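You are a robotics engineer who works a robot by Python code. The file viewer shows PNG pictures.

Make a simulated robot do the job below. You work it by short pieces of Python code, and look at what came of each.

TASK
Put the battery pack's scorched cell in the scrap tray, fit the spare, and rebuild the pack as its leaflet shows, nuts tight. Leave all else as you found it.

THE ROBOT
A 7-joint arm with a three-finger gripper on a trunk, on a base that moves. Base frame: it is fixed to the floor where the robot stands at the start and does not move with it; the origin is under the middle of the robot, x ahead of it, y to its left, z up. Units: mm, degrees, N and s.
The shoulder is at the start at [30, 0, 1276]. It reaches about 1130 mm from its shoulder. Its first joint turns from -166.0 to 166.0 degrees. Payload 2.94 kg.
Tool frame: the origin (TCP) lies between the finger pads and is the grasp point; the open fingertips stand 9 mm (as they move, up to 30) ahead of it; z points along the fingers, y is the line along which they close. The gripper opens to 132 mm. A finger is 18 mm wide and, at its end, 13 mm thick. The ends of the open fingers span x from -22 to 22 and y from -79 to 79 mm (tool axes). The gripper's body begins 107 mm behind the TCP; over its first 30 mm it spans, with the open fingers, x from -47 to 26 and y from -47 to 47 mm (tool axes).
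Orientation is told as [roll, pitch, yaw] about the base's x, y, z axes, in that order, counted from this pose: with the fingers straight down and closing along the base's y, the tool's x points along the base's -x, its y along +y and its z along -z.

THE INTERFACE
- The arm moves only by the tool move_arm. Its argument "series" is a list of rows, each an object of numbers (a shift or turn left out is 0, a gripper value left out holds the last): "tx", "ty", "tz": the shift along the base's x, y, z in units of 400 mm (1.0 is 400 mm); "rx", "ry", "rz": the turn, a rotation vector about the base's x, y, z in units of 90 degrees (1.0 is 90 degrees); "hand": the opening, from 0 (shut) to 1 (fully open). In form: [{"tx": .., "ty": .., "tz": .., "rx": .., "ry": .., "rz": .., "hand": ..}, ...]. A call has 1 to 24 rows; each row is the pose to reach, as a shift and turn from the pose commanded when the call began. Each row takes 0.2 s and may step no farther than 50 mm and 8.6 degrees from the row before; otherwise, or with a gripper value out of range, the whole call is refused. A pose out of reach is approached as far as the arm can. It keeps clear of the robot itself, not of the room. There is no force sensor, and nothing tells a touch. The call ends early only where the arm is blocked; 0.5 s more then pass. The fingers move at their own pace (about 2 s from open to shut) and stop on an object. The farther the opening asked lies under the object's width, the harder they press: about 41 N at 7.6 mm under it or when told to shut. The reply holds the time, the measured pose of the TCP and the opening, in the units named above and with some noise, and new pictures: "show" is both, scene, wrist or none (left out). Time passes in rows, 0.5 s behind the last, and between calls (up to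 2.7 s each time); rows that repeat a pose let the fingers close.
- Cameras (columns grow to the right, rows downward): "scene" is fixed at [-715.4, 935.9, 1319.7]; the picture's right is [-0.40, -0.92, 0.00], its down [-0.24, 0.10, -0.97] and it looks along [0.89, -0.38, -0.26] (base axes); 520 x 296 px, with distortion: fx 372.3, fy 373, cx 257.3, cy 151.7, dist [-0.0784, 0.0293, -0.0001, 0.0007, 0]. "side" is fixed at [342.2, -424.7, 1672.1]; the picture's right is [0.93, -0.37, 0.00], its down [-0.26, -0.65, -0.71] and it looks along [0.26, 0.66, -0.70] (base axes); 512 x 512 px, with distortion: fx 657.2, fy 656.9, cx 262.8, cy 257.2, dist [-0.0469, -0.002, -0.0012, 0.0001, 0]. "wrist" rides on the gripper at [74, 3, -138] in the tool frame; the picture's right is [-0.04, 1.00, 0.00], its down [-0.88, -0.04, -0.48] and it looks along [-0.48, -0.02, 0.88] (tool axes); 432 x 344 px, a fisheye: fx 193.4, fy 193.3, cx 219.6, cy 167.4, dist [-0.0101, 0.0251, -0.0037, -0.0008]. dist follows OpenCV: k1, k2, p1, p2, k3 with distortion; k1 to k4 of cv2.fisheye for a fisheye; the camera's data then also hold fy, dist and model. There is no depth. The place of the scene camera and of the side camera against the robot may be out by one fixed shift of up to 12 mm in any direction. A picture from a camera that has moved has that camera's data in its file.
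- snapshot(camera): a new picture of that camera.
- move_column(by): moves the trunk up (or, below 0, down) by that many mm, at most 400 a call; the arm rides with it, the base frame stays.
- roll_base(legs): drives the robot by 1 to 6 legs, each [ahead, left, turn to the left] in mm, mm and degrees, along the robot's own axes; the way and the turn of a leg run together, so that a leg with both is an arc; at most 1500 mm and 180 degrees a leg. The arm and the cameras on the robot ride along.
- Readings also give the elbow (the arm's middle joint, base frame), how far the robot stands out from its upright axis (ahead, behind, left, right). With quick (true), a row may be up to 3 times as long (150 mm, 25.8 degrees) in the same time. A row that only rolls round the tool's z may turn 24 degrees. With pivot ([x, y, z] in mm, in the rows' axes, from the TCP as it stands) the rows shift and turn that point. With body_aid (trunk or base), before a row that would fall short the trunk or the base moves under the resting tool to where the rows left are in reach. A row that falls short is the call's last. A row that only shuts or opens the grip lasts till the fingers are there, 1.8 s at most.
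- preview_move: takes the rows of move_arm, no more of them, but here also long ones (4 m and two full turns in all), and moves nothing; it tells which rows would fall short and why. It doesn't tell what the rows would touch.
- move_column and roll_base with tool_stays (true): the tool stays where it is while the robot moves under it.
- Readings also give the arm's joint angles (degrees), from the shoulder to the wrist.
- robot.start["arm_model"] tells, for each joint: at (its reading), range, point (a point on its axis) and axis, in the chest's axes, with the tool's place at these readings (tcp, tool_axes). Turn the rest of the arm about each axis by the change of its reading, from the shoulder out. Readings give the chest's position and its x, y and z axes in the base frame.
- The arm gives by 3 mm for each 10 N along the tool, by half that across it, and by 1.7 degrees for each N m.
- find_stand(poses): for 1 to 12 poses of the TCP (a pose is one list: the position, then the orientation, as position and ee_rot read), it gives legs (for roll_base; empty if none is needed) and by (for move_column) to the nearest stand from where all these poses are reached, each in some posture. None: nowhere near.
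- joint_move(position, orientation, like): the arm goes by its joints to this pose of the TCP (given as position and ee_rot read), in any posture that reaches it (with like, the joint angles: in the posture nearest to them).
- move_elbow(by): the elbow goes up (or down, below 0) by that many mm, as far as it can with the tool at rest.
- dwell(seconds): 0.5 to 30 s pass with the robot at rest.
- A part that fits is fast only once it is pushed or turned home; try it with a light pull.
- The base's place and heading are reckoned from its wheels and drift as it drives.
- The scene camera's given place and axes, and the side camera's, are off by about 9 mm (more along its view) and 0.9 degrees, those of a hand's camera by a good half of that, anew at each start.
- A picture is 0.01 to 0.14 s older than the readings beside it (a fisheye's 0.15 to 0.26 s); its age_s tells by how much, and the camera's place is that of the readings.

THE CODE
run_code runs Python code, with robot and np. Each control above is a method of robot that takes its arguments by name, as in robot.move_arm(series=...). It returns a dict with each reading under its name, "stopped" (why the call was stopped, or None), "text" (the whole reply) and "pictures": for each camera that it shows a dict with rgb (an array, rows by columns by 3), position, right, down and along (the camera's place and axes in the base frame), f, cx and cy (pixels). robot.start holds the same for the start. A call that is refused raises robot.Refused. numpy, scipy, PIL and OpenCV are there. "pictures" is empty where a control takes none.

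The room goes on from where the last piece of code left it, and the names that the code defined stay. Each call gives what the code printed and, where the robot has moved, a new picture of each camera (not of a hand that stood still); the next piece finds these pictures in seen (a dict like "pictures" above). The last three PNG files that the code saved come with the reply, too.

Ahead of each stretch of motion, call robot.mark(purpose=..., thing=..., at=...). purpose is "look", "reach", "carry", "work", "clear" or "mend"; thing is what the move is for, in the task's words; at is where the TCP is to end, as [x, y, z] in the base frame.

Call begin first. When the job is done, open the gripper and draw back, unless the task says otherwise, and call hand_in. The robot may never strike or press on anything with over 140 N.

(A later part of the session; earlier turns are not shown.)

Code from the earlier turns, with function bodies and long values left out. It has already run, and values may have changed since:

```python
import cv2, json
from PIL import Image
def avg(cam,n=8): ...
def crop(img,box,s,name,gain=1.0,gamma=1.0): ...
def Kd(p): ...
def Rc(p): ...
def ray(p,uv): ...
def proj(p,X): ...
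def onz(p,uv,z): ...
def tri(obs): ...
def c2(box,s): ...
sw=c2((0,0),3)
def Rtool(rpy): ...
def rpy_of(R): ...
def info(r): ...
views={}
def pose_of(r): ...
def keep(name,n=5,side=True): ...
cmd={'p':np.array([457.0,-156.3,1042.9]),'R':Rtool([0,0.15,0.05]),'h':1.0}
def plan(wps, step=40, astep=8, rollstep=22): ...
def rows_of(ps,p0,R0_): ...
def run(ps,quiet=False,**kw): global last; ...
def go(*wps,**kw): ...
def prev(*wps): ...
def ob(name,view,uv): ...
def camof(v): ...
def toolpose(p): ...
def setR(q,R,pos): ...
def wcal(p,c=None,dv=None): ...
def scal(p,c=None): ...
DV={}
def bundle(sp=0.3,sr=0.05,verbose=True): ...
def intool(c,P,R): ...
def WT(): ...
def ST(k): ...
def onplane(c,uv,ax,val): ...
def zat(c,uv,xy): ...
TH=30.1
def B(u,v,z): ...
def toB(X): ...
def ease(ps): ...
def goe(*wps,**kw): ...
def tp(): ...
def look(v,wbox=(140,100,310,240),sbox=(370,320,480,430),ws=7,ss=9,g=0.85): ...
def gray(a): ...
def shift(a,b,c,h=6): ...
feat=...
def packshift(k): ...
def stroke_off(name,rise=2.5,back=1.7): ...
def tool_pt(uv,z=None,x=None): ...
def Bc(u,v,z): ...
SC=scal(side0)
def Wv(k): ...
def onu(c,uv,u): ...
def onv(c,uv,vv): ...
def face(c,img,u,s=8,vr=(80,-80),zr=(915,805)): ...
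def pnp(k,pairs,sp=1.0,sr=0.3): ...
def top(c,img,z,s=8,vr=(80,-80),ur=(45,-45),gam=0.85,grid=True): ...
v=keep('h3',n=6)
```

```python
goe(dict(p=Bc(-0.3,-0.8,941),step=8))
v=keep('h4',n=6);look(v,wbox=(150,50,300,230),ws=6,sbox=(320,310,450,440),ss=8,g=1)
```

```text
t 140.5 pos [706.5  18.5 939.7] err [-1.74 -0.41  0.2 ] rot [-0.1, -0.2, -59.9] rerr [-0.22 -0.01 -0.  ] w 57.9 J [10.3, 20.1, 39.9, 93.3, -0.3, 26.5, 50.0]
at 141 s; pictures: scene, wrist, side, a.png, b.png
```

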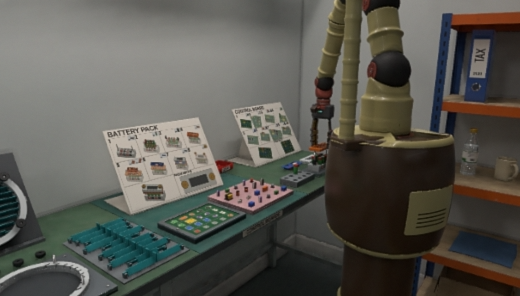

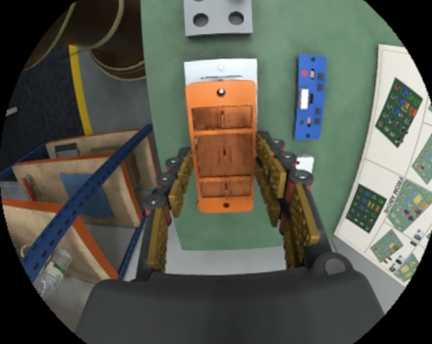

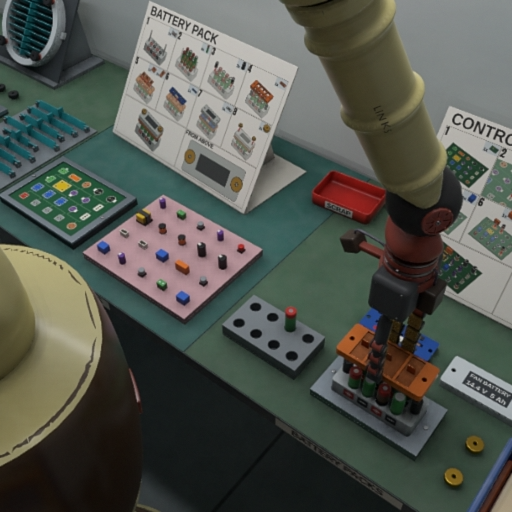

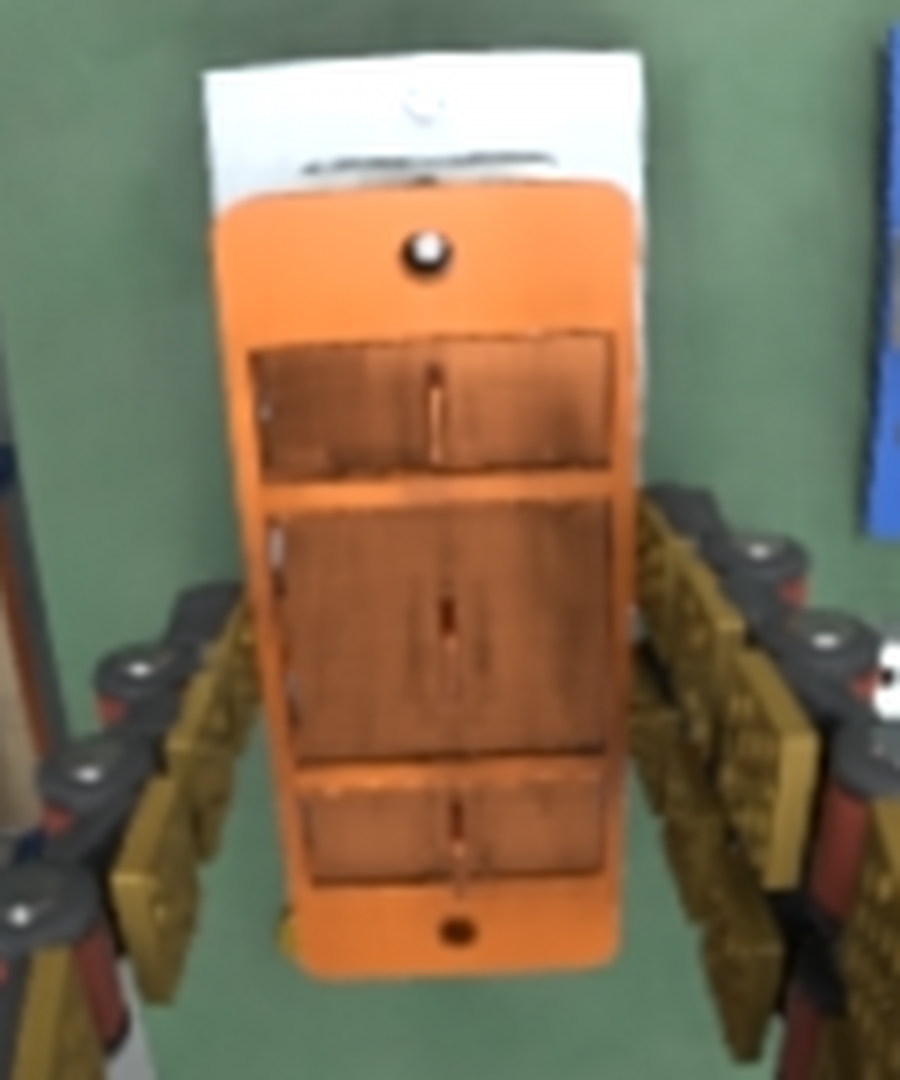

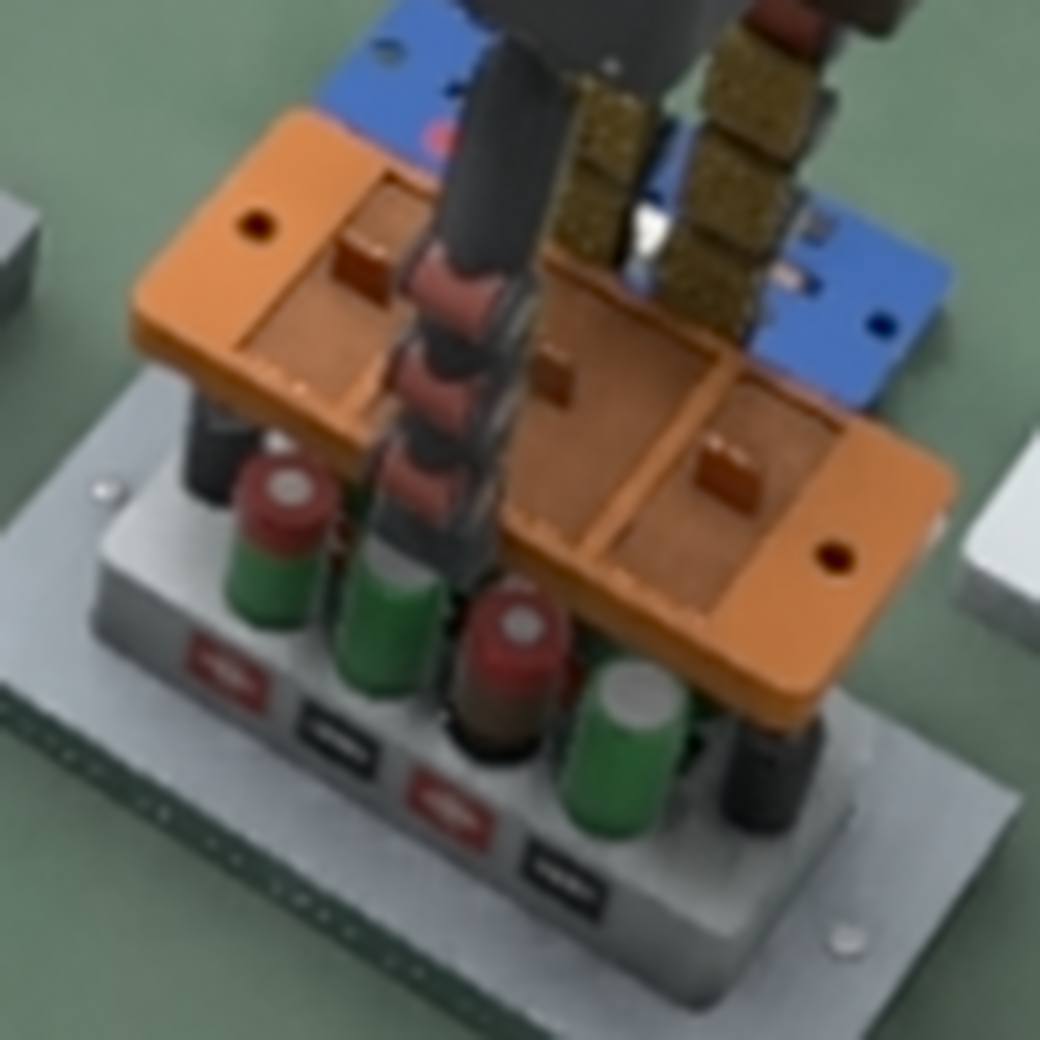

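```python
goe(dict(p=Bc(12,15,946),step=20),dict(p=Bc(100,150,942),step=38),dict(p=Bc(128,195,905),step=32),dict(p=Bc(130,200,848),step=28),dict(p=Bc(130,200,831.3),step=6))
v=keep('h5',n=10)
HOLDER_PARK=cmd['p'].copy()
crop(v['s']['f32'],(320,330,450,440),9,'a.png',1.2,0.75)
crop(v['s']['f32'],(270,200,400,330),8,'b.png',1.2,0.75)
crop(v['w']['f32'],(0,0,432,344),3,'c.png')
```

```text
t 144.4 pos [718.8 259.4 833.3] err [-1.47  1.42  3.5 ] rot [0.1, -0.1, -59.9] rerr [-0.04 -0.14  0.  ] w 57.9 J [-15.7, 34.0, 42.0, 83.2, 0.0, 20.4, 75.7]
at 144 s; pictures: scene, wrist, side, a.png, b.png, c.png
```

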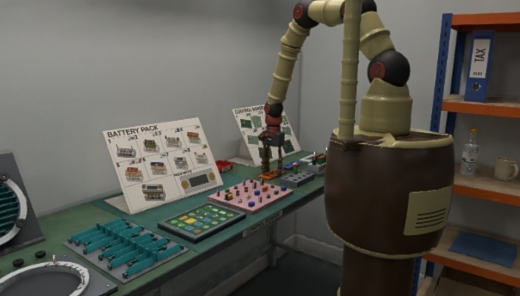

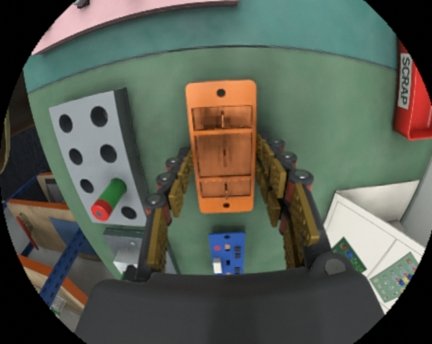

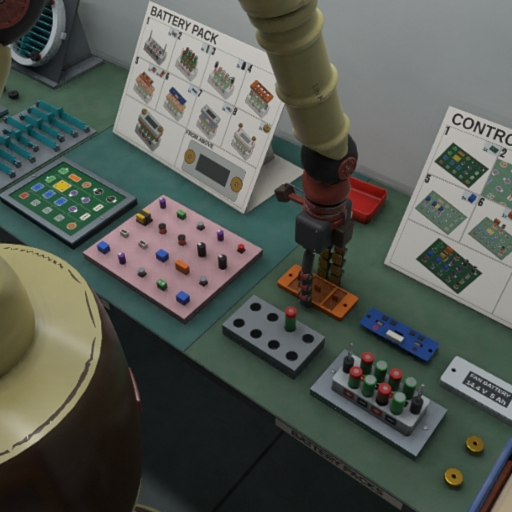

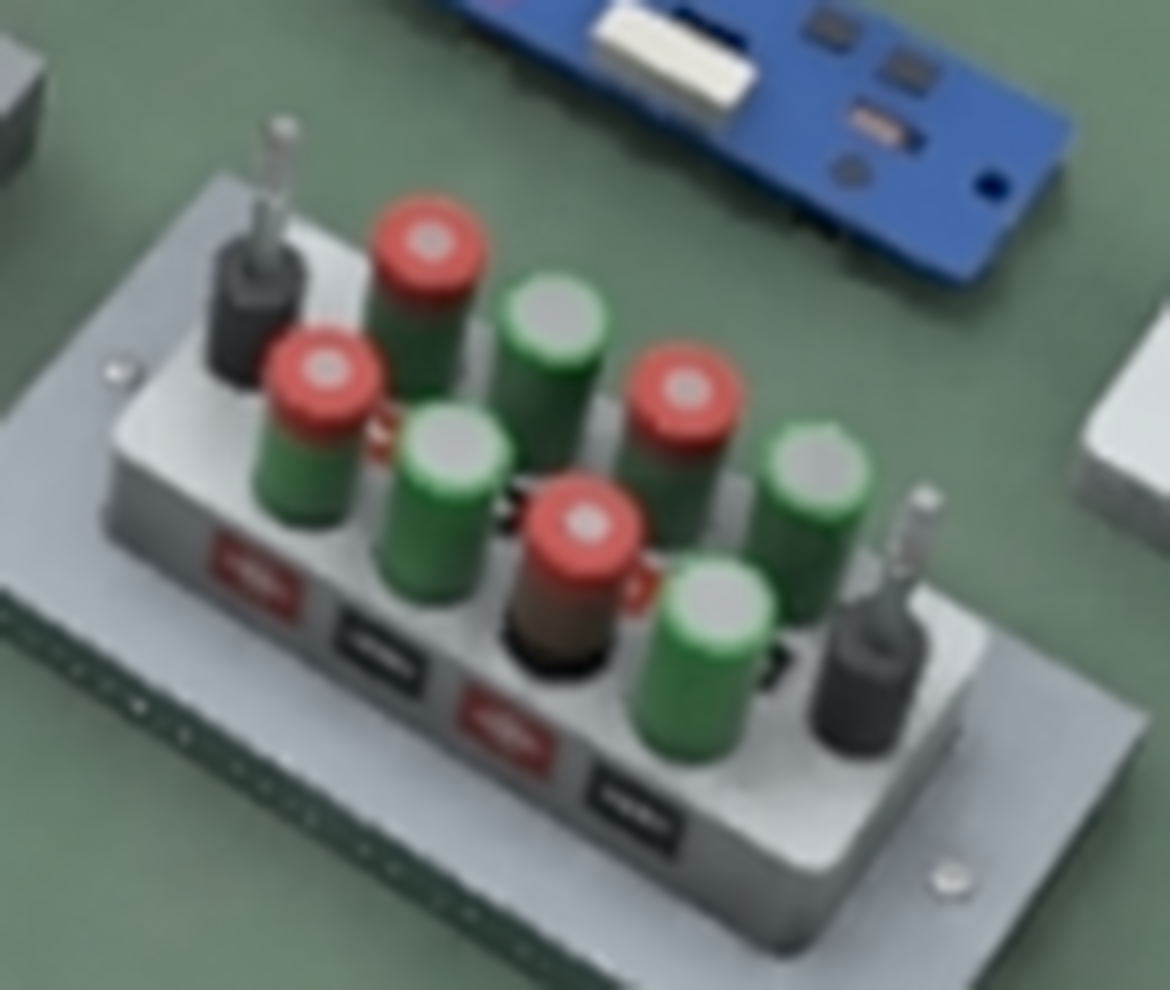

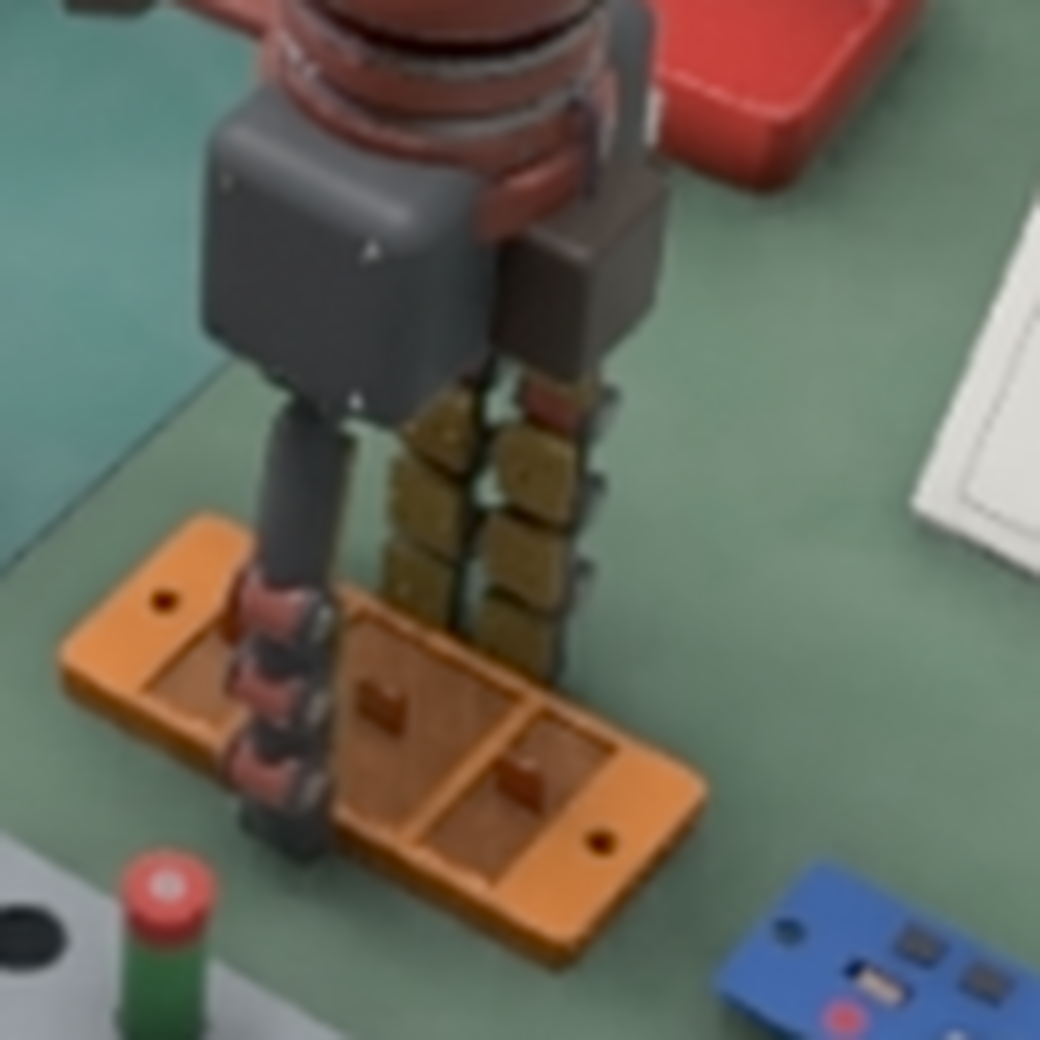

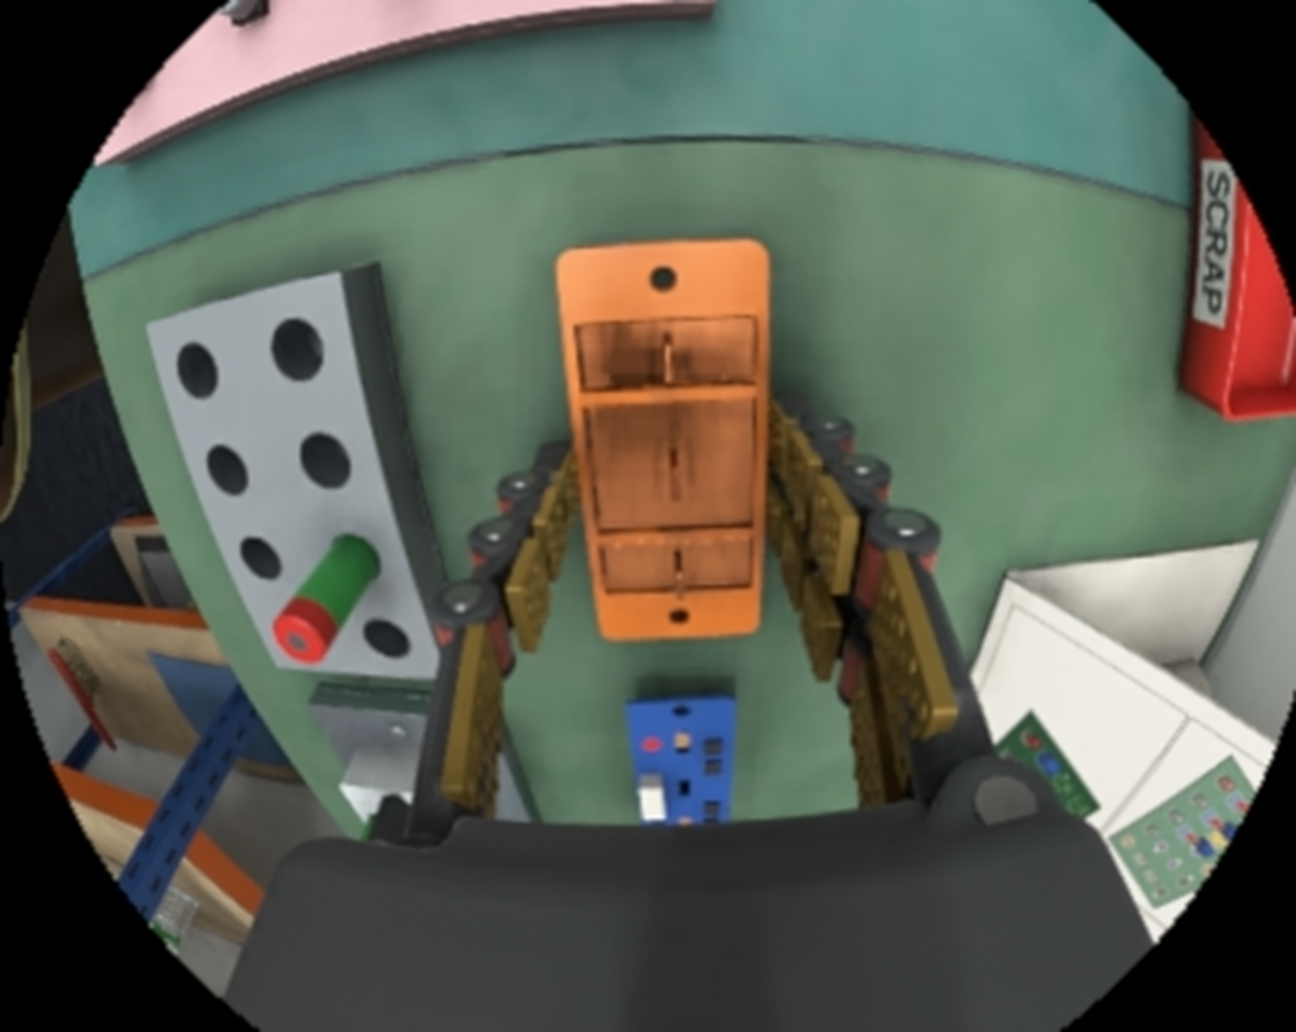

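```python
ca=c2((320,330),9)
tops=dict(f1=ca(326,368),f2=ca(457,444),f3=ca(586,523),f4=ca(720,599),b1=ca(431,241),b2=ca(555,315),b3=ca(687,389),b4=ca(819,466))
for z in(877,879): print(z,{k:toB(onz(SC,uv,z))[:2].round(1).tolist() for k,uv in tops.items()})
print('studs',toB(onz(SC,[ca(283,127),ca(926,497)],905.5)))
print('spacer top',onu(SC,ca(262,268),-0.3),onu(SC,ca(880,640),-0.3))
Image.fromarray(np.vstack([top(SC,views['h5']['s']['f32'],878),top(SC,views['h5']['s']['f32'],845)])).save('a.png')
hs=c2((270,200),8)
W=pnp('h5',[('h11',sw(197,370)),('h12',sw(227,469)),('h13',sw(260,558)),('h21',sw(297,349)),('h22',sw(325,460)),('h24',sw(386,638)),('spare',sw(297,640)),('rackFL',sw(147,325)),('rackBL',sw(342,273))])
P,R=toolpose(views['h5']['w']);print('true tool',toB(P+DV['h5'][:3]),'cmd',toB(cmd['p']))
for a,b in[(sw(663,278),hs(164,600)),(sw(679,615),hs(600,841))]:
    X,e=tri([(W,a),(SC,b)]);print(toB(X),e)
```

```text
877 {'f1': [-17.4, 34.5], 'f2': [-16.9, 10.2], 'f3': [-17.1, -13.7], 'f4': [-16.4, -37.4], 'b1': [14.6, 34.6], 'b2': [14.4, 11.0], 'b3': [15.0, -13.2], 'b4': [15.1, -37.3]}
879 {'f1': [-18.8, 33.9], 'f2': [-18.3, 9.7], 'f3': [-18.5, -14.1], 'f4': [-17.7, -37.8], 'b1': [13.2, 34.0], 'b2': [13.0, 10.4], 'b3': [13.6, -13.7], 'b4': [13.7, -37.7]}
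studs [[ -1.15  56.68 905.5 ]
 [ -0.17 -58.91 905.5 ]]
spacer top [ -0.3   56.63 867.04] [ -0.3  -58.83 866.39]
h5 dv [ 0.24 -1.15  0.66  0.18  0.16  0.31] res 0.6813646347320983
true tool [128.74 199.63 832.66] cmd [131.12 198.54 829.8 ]
[128.42 257.99 813.09] [0.41, 0.19]
[129.62 143.02 812.13] [0.39, 0.25]
at 144 s; pictures: a.png
```

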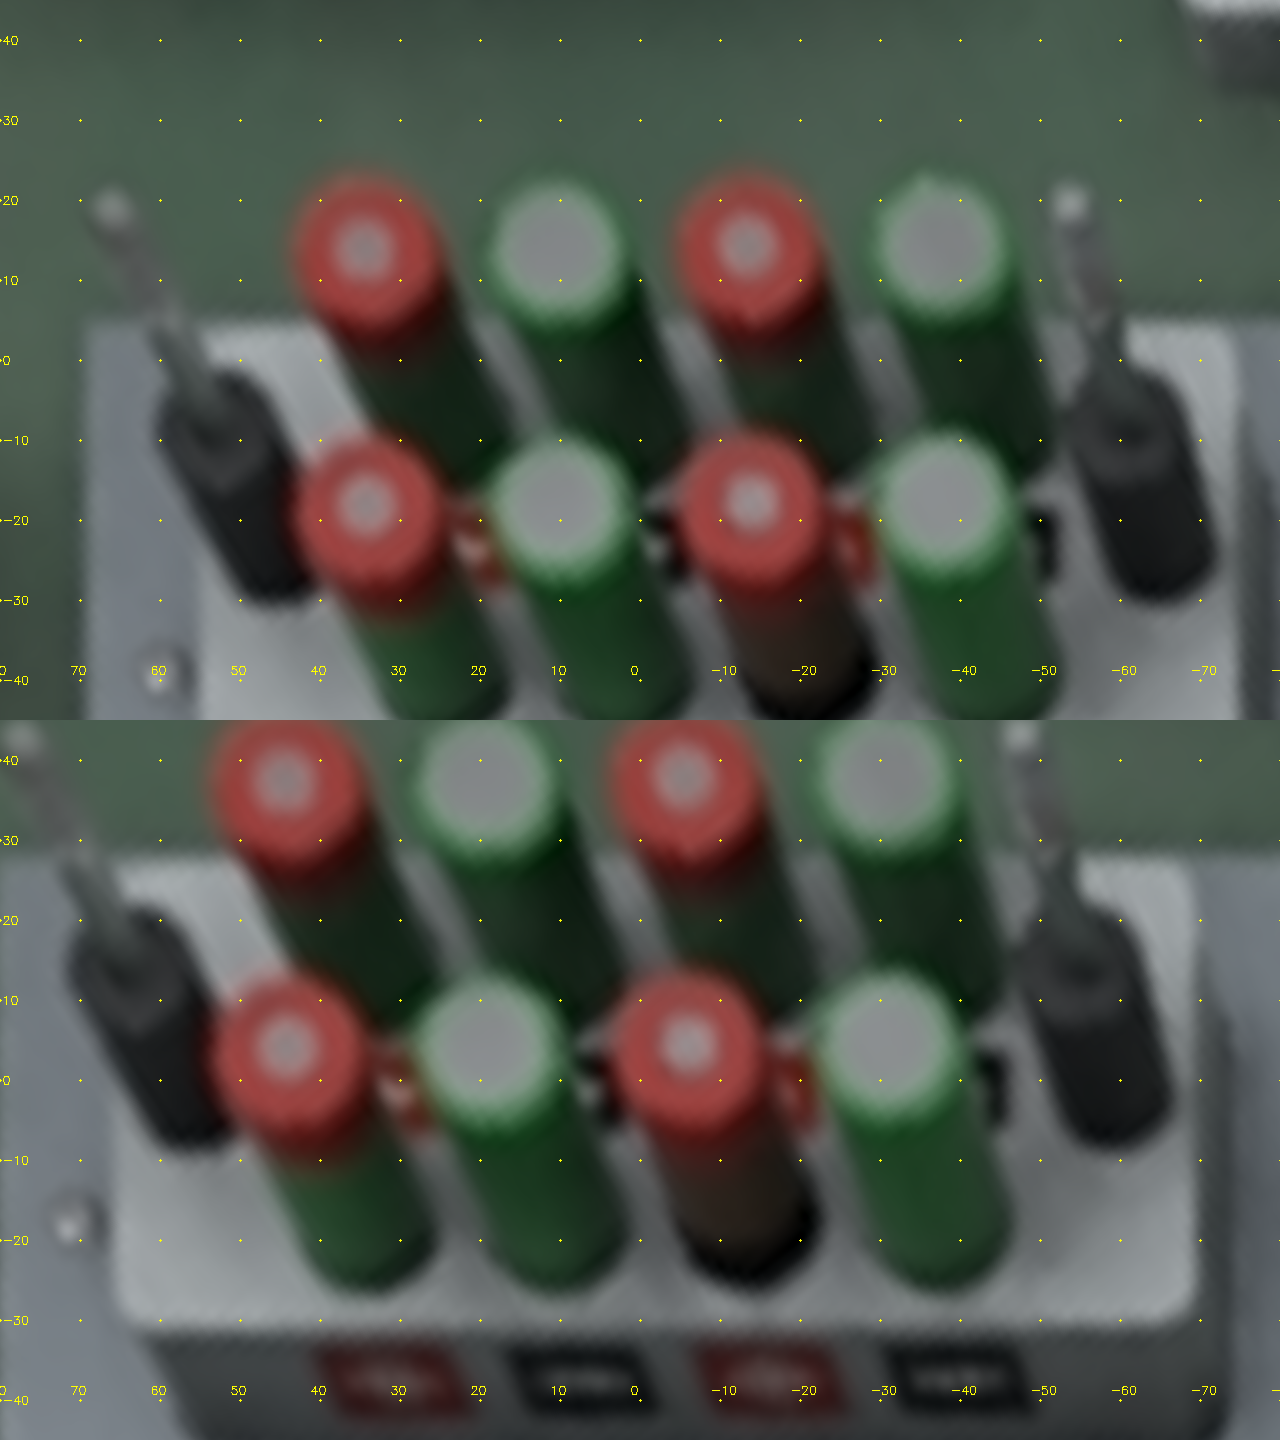

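```python
robot.mark(purpose='clear',thing='holder with bus bars',at=list(B(130,200,890)))
go(dict(d=[0,0,-0.6]),dict(w=70),quiet=True)
HOLDER_PARK=cmd['p'].copy()
v=keep('h6',n=4)
OFF=np.array([-1.8,0.5,1.5])
robot.mark(purpose='reach',thing='scorched cell',at=list(B(-18.4,-7.1,912)))
run(ease(plan([dict(p=Bc(130,200,870),step=20),dict(p=Bc(115,170,945),dyaw=35,astep=20,w=21.5),dict(p=Bc(20,35,965),dyaw=100,astep=20),dict(p=Bc(-18.4,-7.1,945),dyaw=50,astep=18),dict(p=Bc(-18.4,-7.1,912),step=12)])),quick=True)
v=keep('s0',n=10);look(v,wbox=(160,80,290,220),ws=8,sbox=(330,330,440,430),ss=9,g=1)
crop(v['w']['f32'],(0,0,432,344),3,'c.png')
```

```text
t 149.2 pos [694.1   3.  911.6] err [-1.74 -1.59  1.1 ] rot [0.2, -0.1, 125.1] rerr [-0.03  0.22  0.  ] w 21.8 J [12.2, 21.9, 41.9, 92.6, -0.1, 23.6, -137.3]
at 149 s; pictures: scene, wrist, side, a.png, b.png, c.png
```

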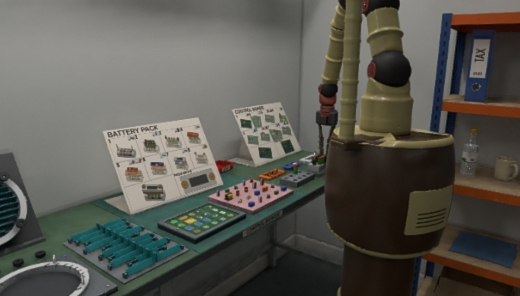

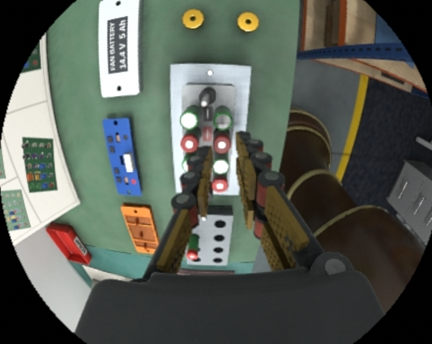

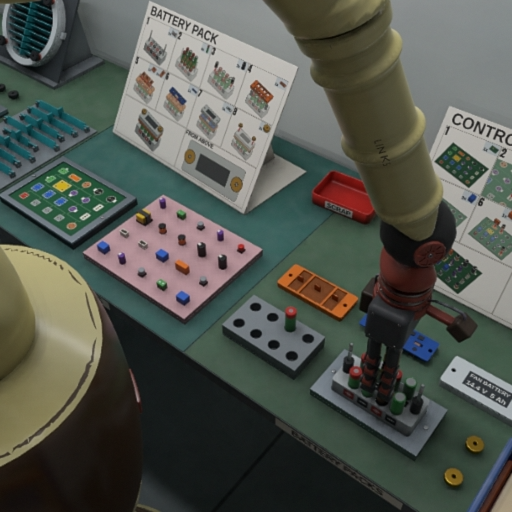

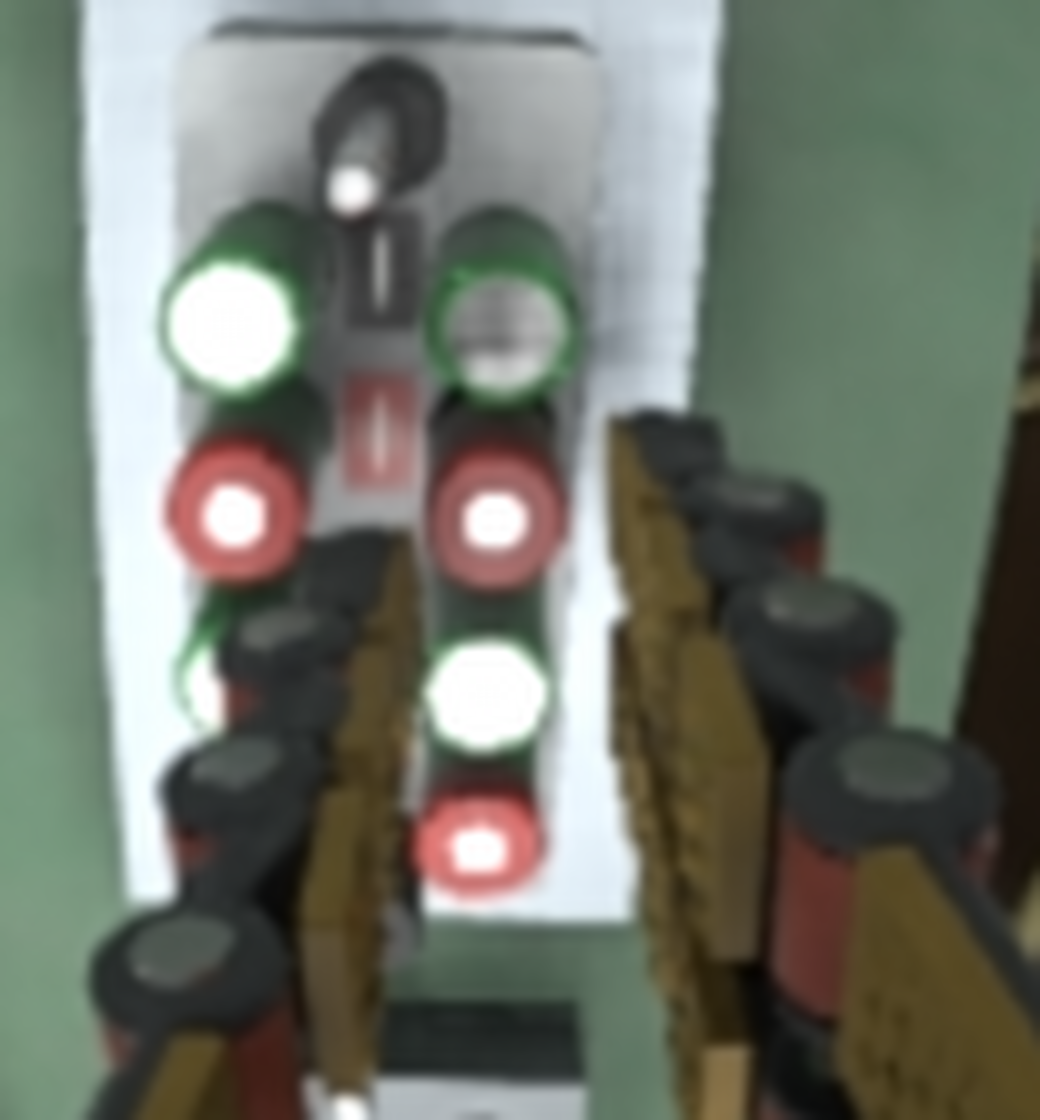

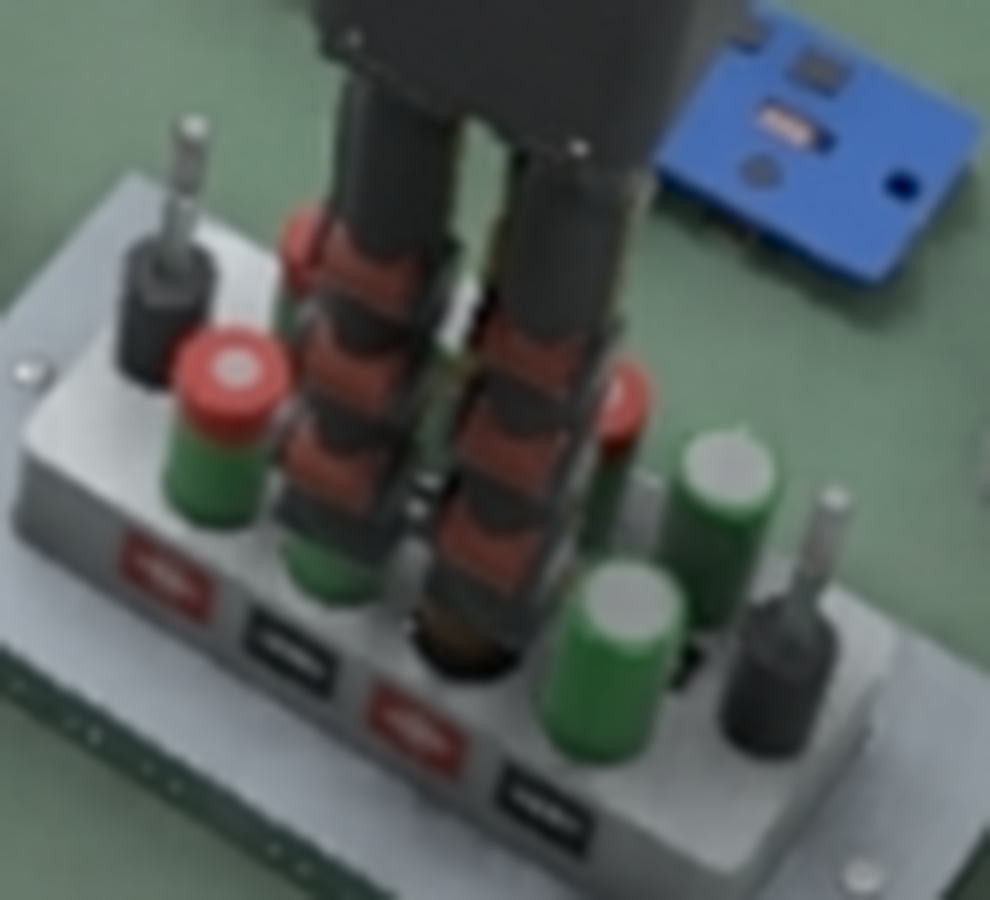

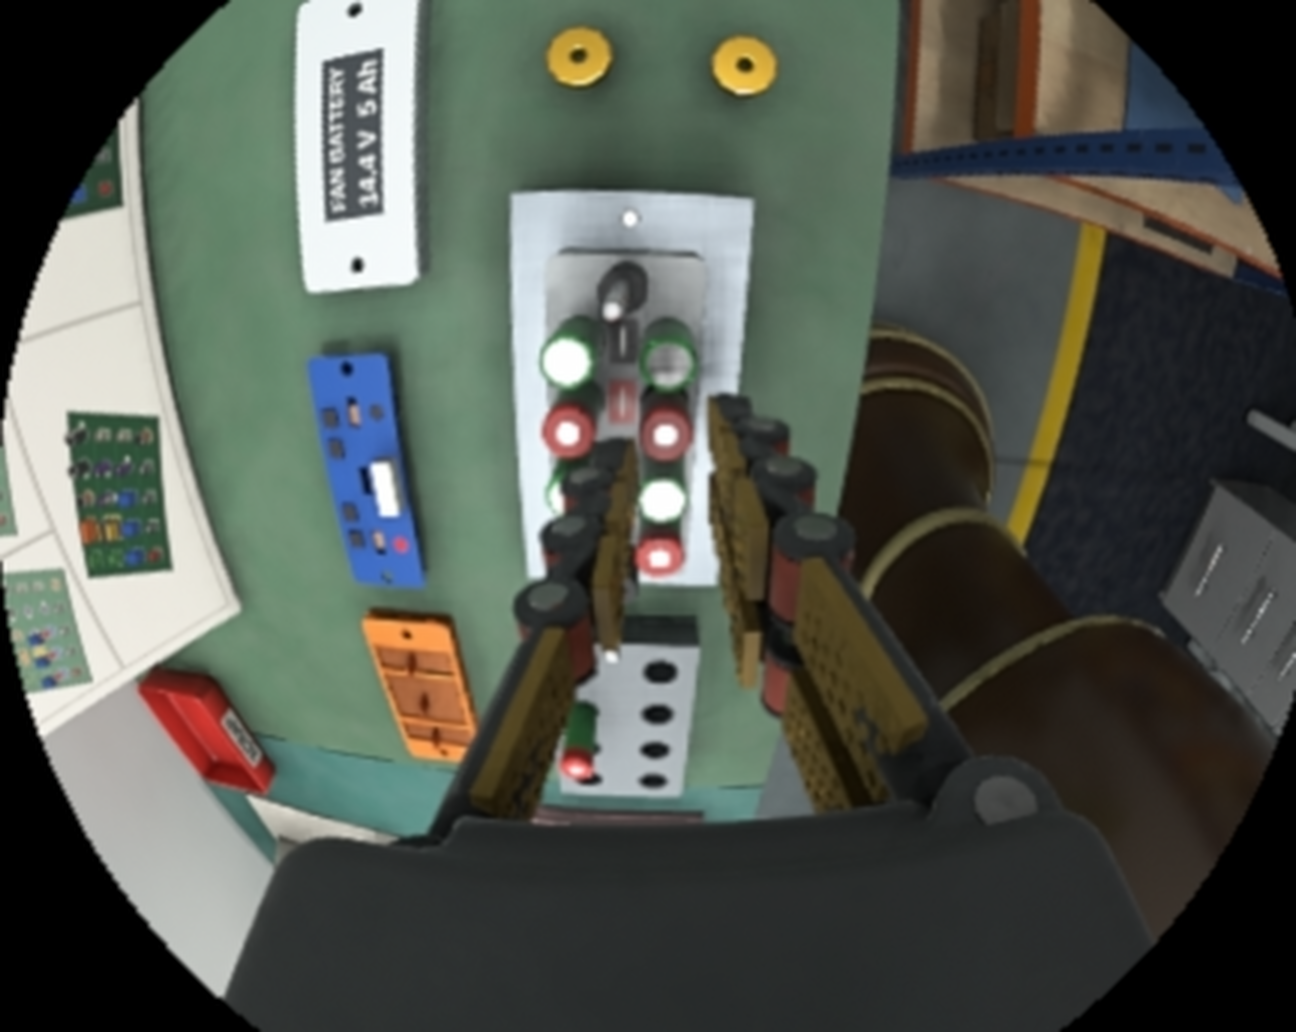

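```python
q_=c2((160,80),8)
WTc=WT()
def T(uv,z): return onplane(WTc,uv,2,z)[:2]
def ttop(img,z,s=16,xr=(36,-26),yr=(-45,30),gam=0.9):
    xs=np.arange(xr[0],xr[1],-1/s);ys=np.arange(yr[0],yr[1],1/s);YY,XX=np.meshgrid(ys,xs)
    X=np.stack([XX,YY,np.full_like(XX,z)],-1);q=proj(WTc,X.reshape(-1,3)).reshape(*XX.shape,2).astype(np.float32)
    o=np.clip(cv2.remap(img.astype(np.float32),q[...,0],q[...,1],cv2.INTER_CUBIC),0,255);o=np.ascontiguousarray((255*(o/255)**gam).astype(np.uint8))
    for x in range(int(np.ceil(xr[1]/5)*5),int(xr[0])+1,5):
        for y in range(int(np.ceil(yr[0]/5)*5),int(yr[1])+1,5):
            a,b=int((y-yr[0])*s),int((xr[0]-x)*s);cv2.circle(o,(a,b),1,(255,255,0),-1)
            if x==int(np.ceil(xr[1]/5)*5):cv2.putText(o,str(y),(a-10,b-6),0,0.4,(255,255,0),1)
        cv2.putText(o,str(x),(2,b+4),0,0.4,(255,255,0),1)
    return o
def blob(img,c,r=5,ch=2):
    a=img[...,ch];x,y=c
    for it in range(3):
        yy,xx=np.mgrid[:a.shape[0],:a.shape[1]];m=(xx-x)**2+(yy-y)**2<r*r
        lo,hi=np.percentile(a[m],15),a[m].max();w=np.clip((a-lo)/(hi-lo)-0.2,0,1)*m
        x,y=(w*xx).sum()/w.sum(),(w*yy).sum()/w.sum()
    return np.array([x,y])
im=views['s0']['w']['f32']
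for z in(35,36,37):
    print(z,{n:T(blob(im,q_(*uv),r),z).round(2).tolist() for n,uv,r in[('f3',(496,520),6),('b3',(234,517),6),('f2',(486,694),9),('f1',(479,848),5),('b4',(231,325),10)]})
print('finger',[T(q_(*uv),29.5) for uv in[(416,540),(392,538),(305,545),(610,418),(634,415),(720,425),(614,628)]])
Image.fromarray(ttop(im,36)).save('a.png');Image.fromarray(ttop(im,29.5,gam=0.7)).save('b.png')
```

```text
35 {'f3': [6.35, -1.86], 'b3': [8.66, -33.72], 'f2': [-17.59, -3.79], 'f1': [-41.29, -6.14], 'b4': [32.67, -32.73]}
36 {'f3': [5.95, -1.88], 'b3': [8.28, -33.91], 'f2': [-18.13, -3.81], 'f1': [-41.96, -6.18], 'b4': [32.42, -32.92]}
37 {'f3': [5.55, -1.89], 'b3': [7.89, -34.11], 'f2': [-18.66, -3.83], 'f1': [-42.63, -6.22], 'b4': [32.17, -33.11]}
finger [array([  6.54, -11.21]), array([  6.94, -14.02]), array([  6.6 , -24.43]), array([20.69, 11.93]), array([20.96, 14.69]), array([19.44, 24.66]), array([-6.1 , 12.05])]
at 149 s; pictures: a.png, b.png
```

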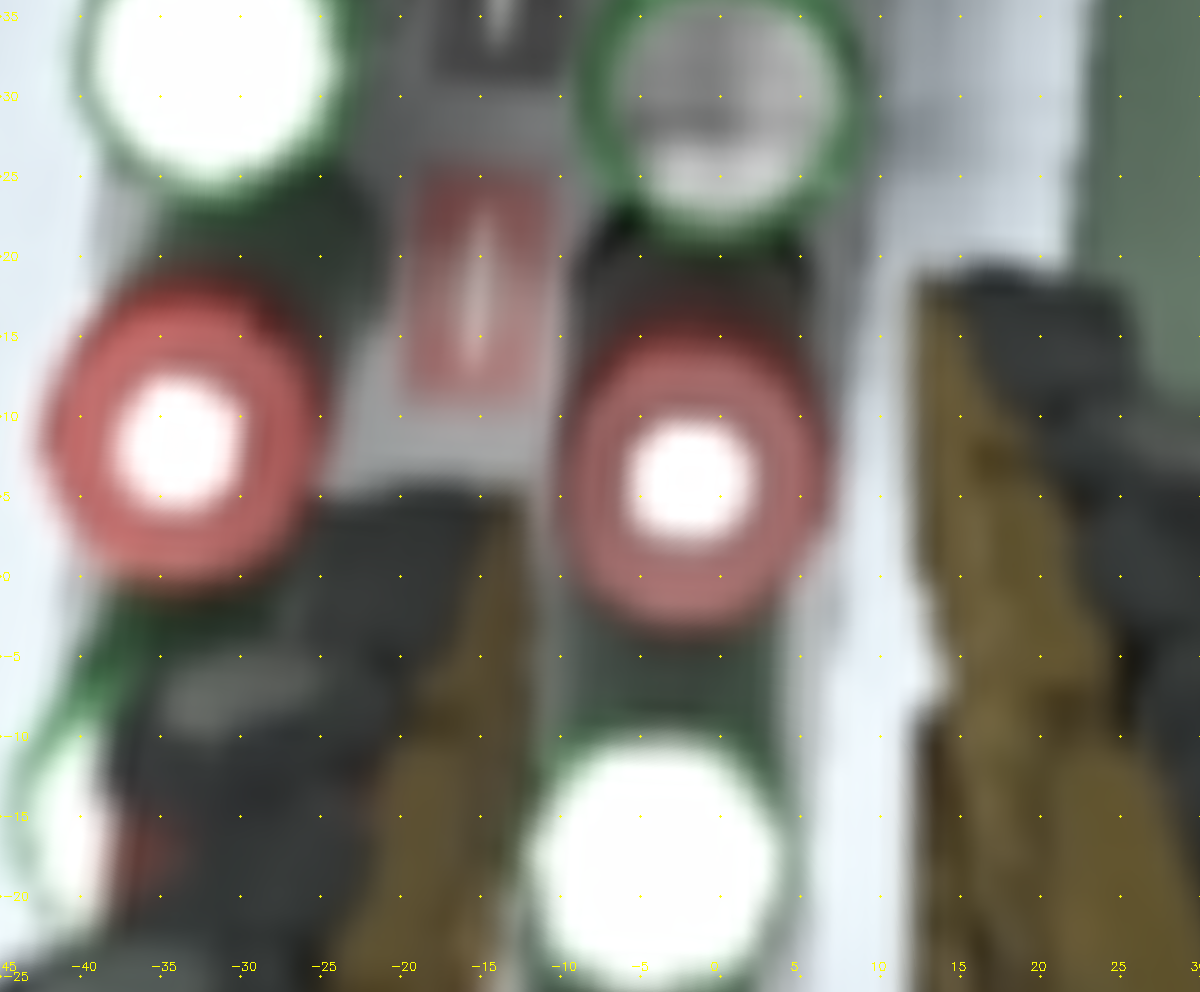

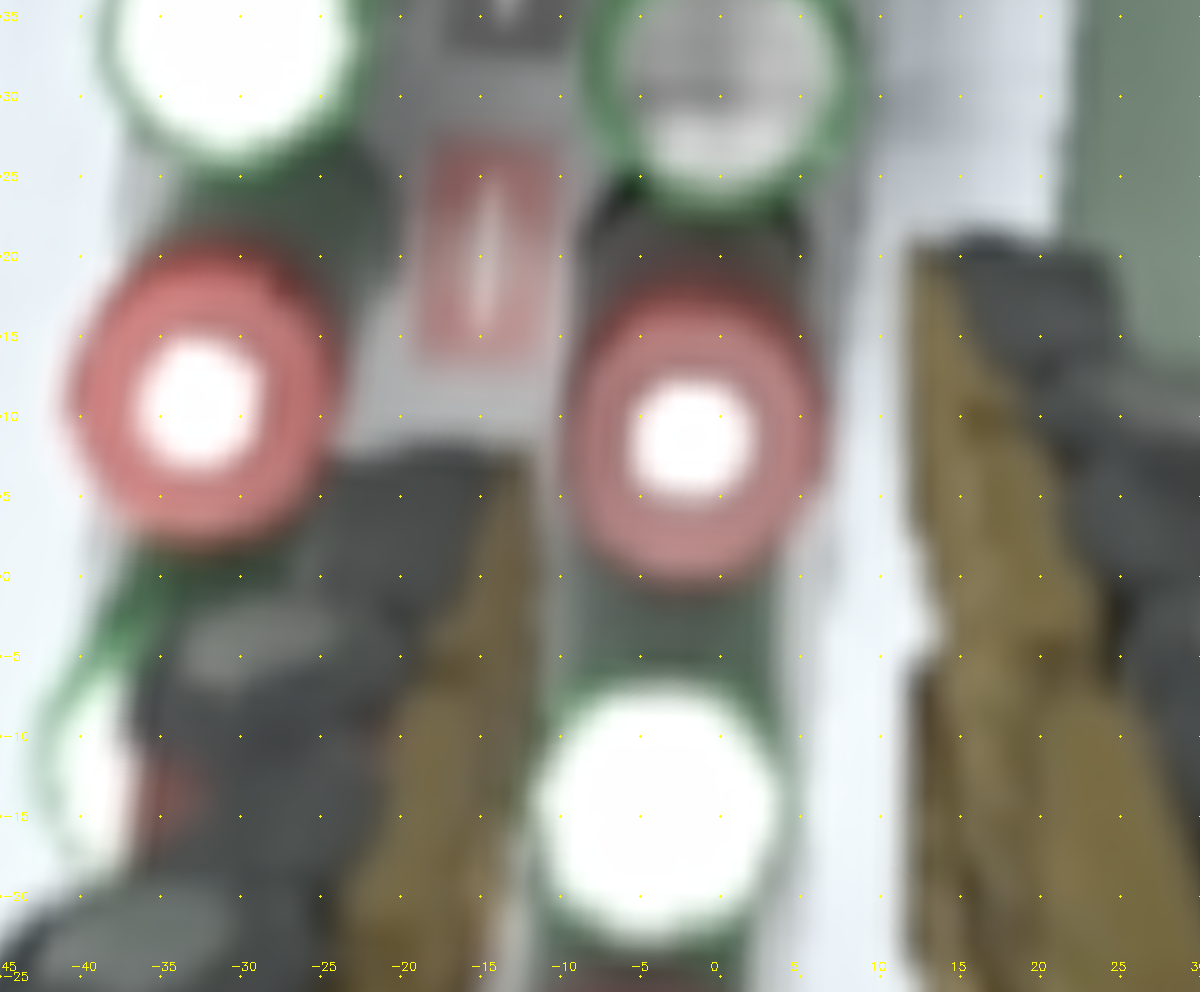

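```python
goe(dict(d=[0,0,-10.5],step=3))
v=keep('s1',n=8);look(v,wbox=(160,80,290,220),ws=8,sbox=(330,330,440,430),ss=9,g=1)
def cells(k,z,guess):
    im=views[k]['w']['f32'];out={}
    for n,(xy,r) in guess.items():
        uv=proj(WTc,[xy[0],xy[1],z]);out[n]=T(blob(im,uv,r),z)
    print(k,z,{n:x.round(2).tolist() for n,x in out.items()});return out
G=dict(f3=((6,-1.9),6),b3=((8.3,-33.9),6),f1=((-42,-6.2),5),b4=((32.4,-32.9),10))
cells('s1',25.5,G);print(np.round(shift(views['s0']['s']['f32'],v['s']['f32'],(375,375),12),2))
```

```text
t 150.5 pos [694.    4.7 901. ] err [-1.84  0.11  1.  ] rot [0.2, -0.1, 125.1] rerr [-0.03  0.22  0.  ] w 21.8 J [12.2, 23.0, 42.3, 91.9, -0.1, 22.7, -137.3]
s1 25.5 {'f3': [5.88, -1.94], 'b3': [8.35, -34.03], 'f1': [-42.12, -6.31], 'b4': [32.62, -32.47]}
[-0.26  0.96]
at 151 s; pictures: scene, wrist, side, a.png, b.png
```

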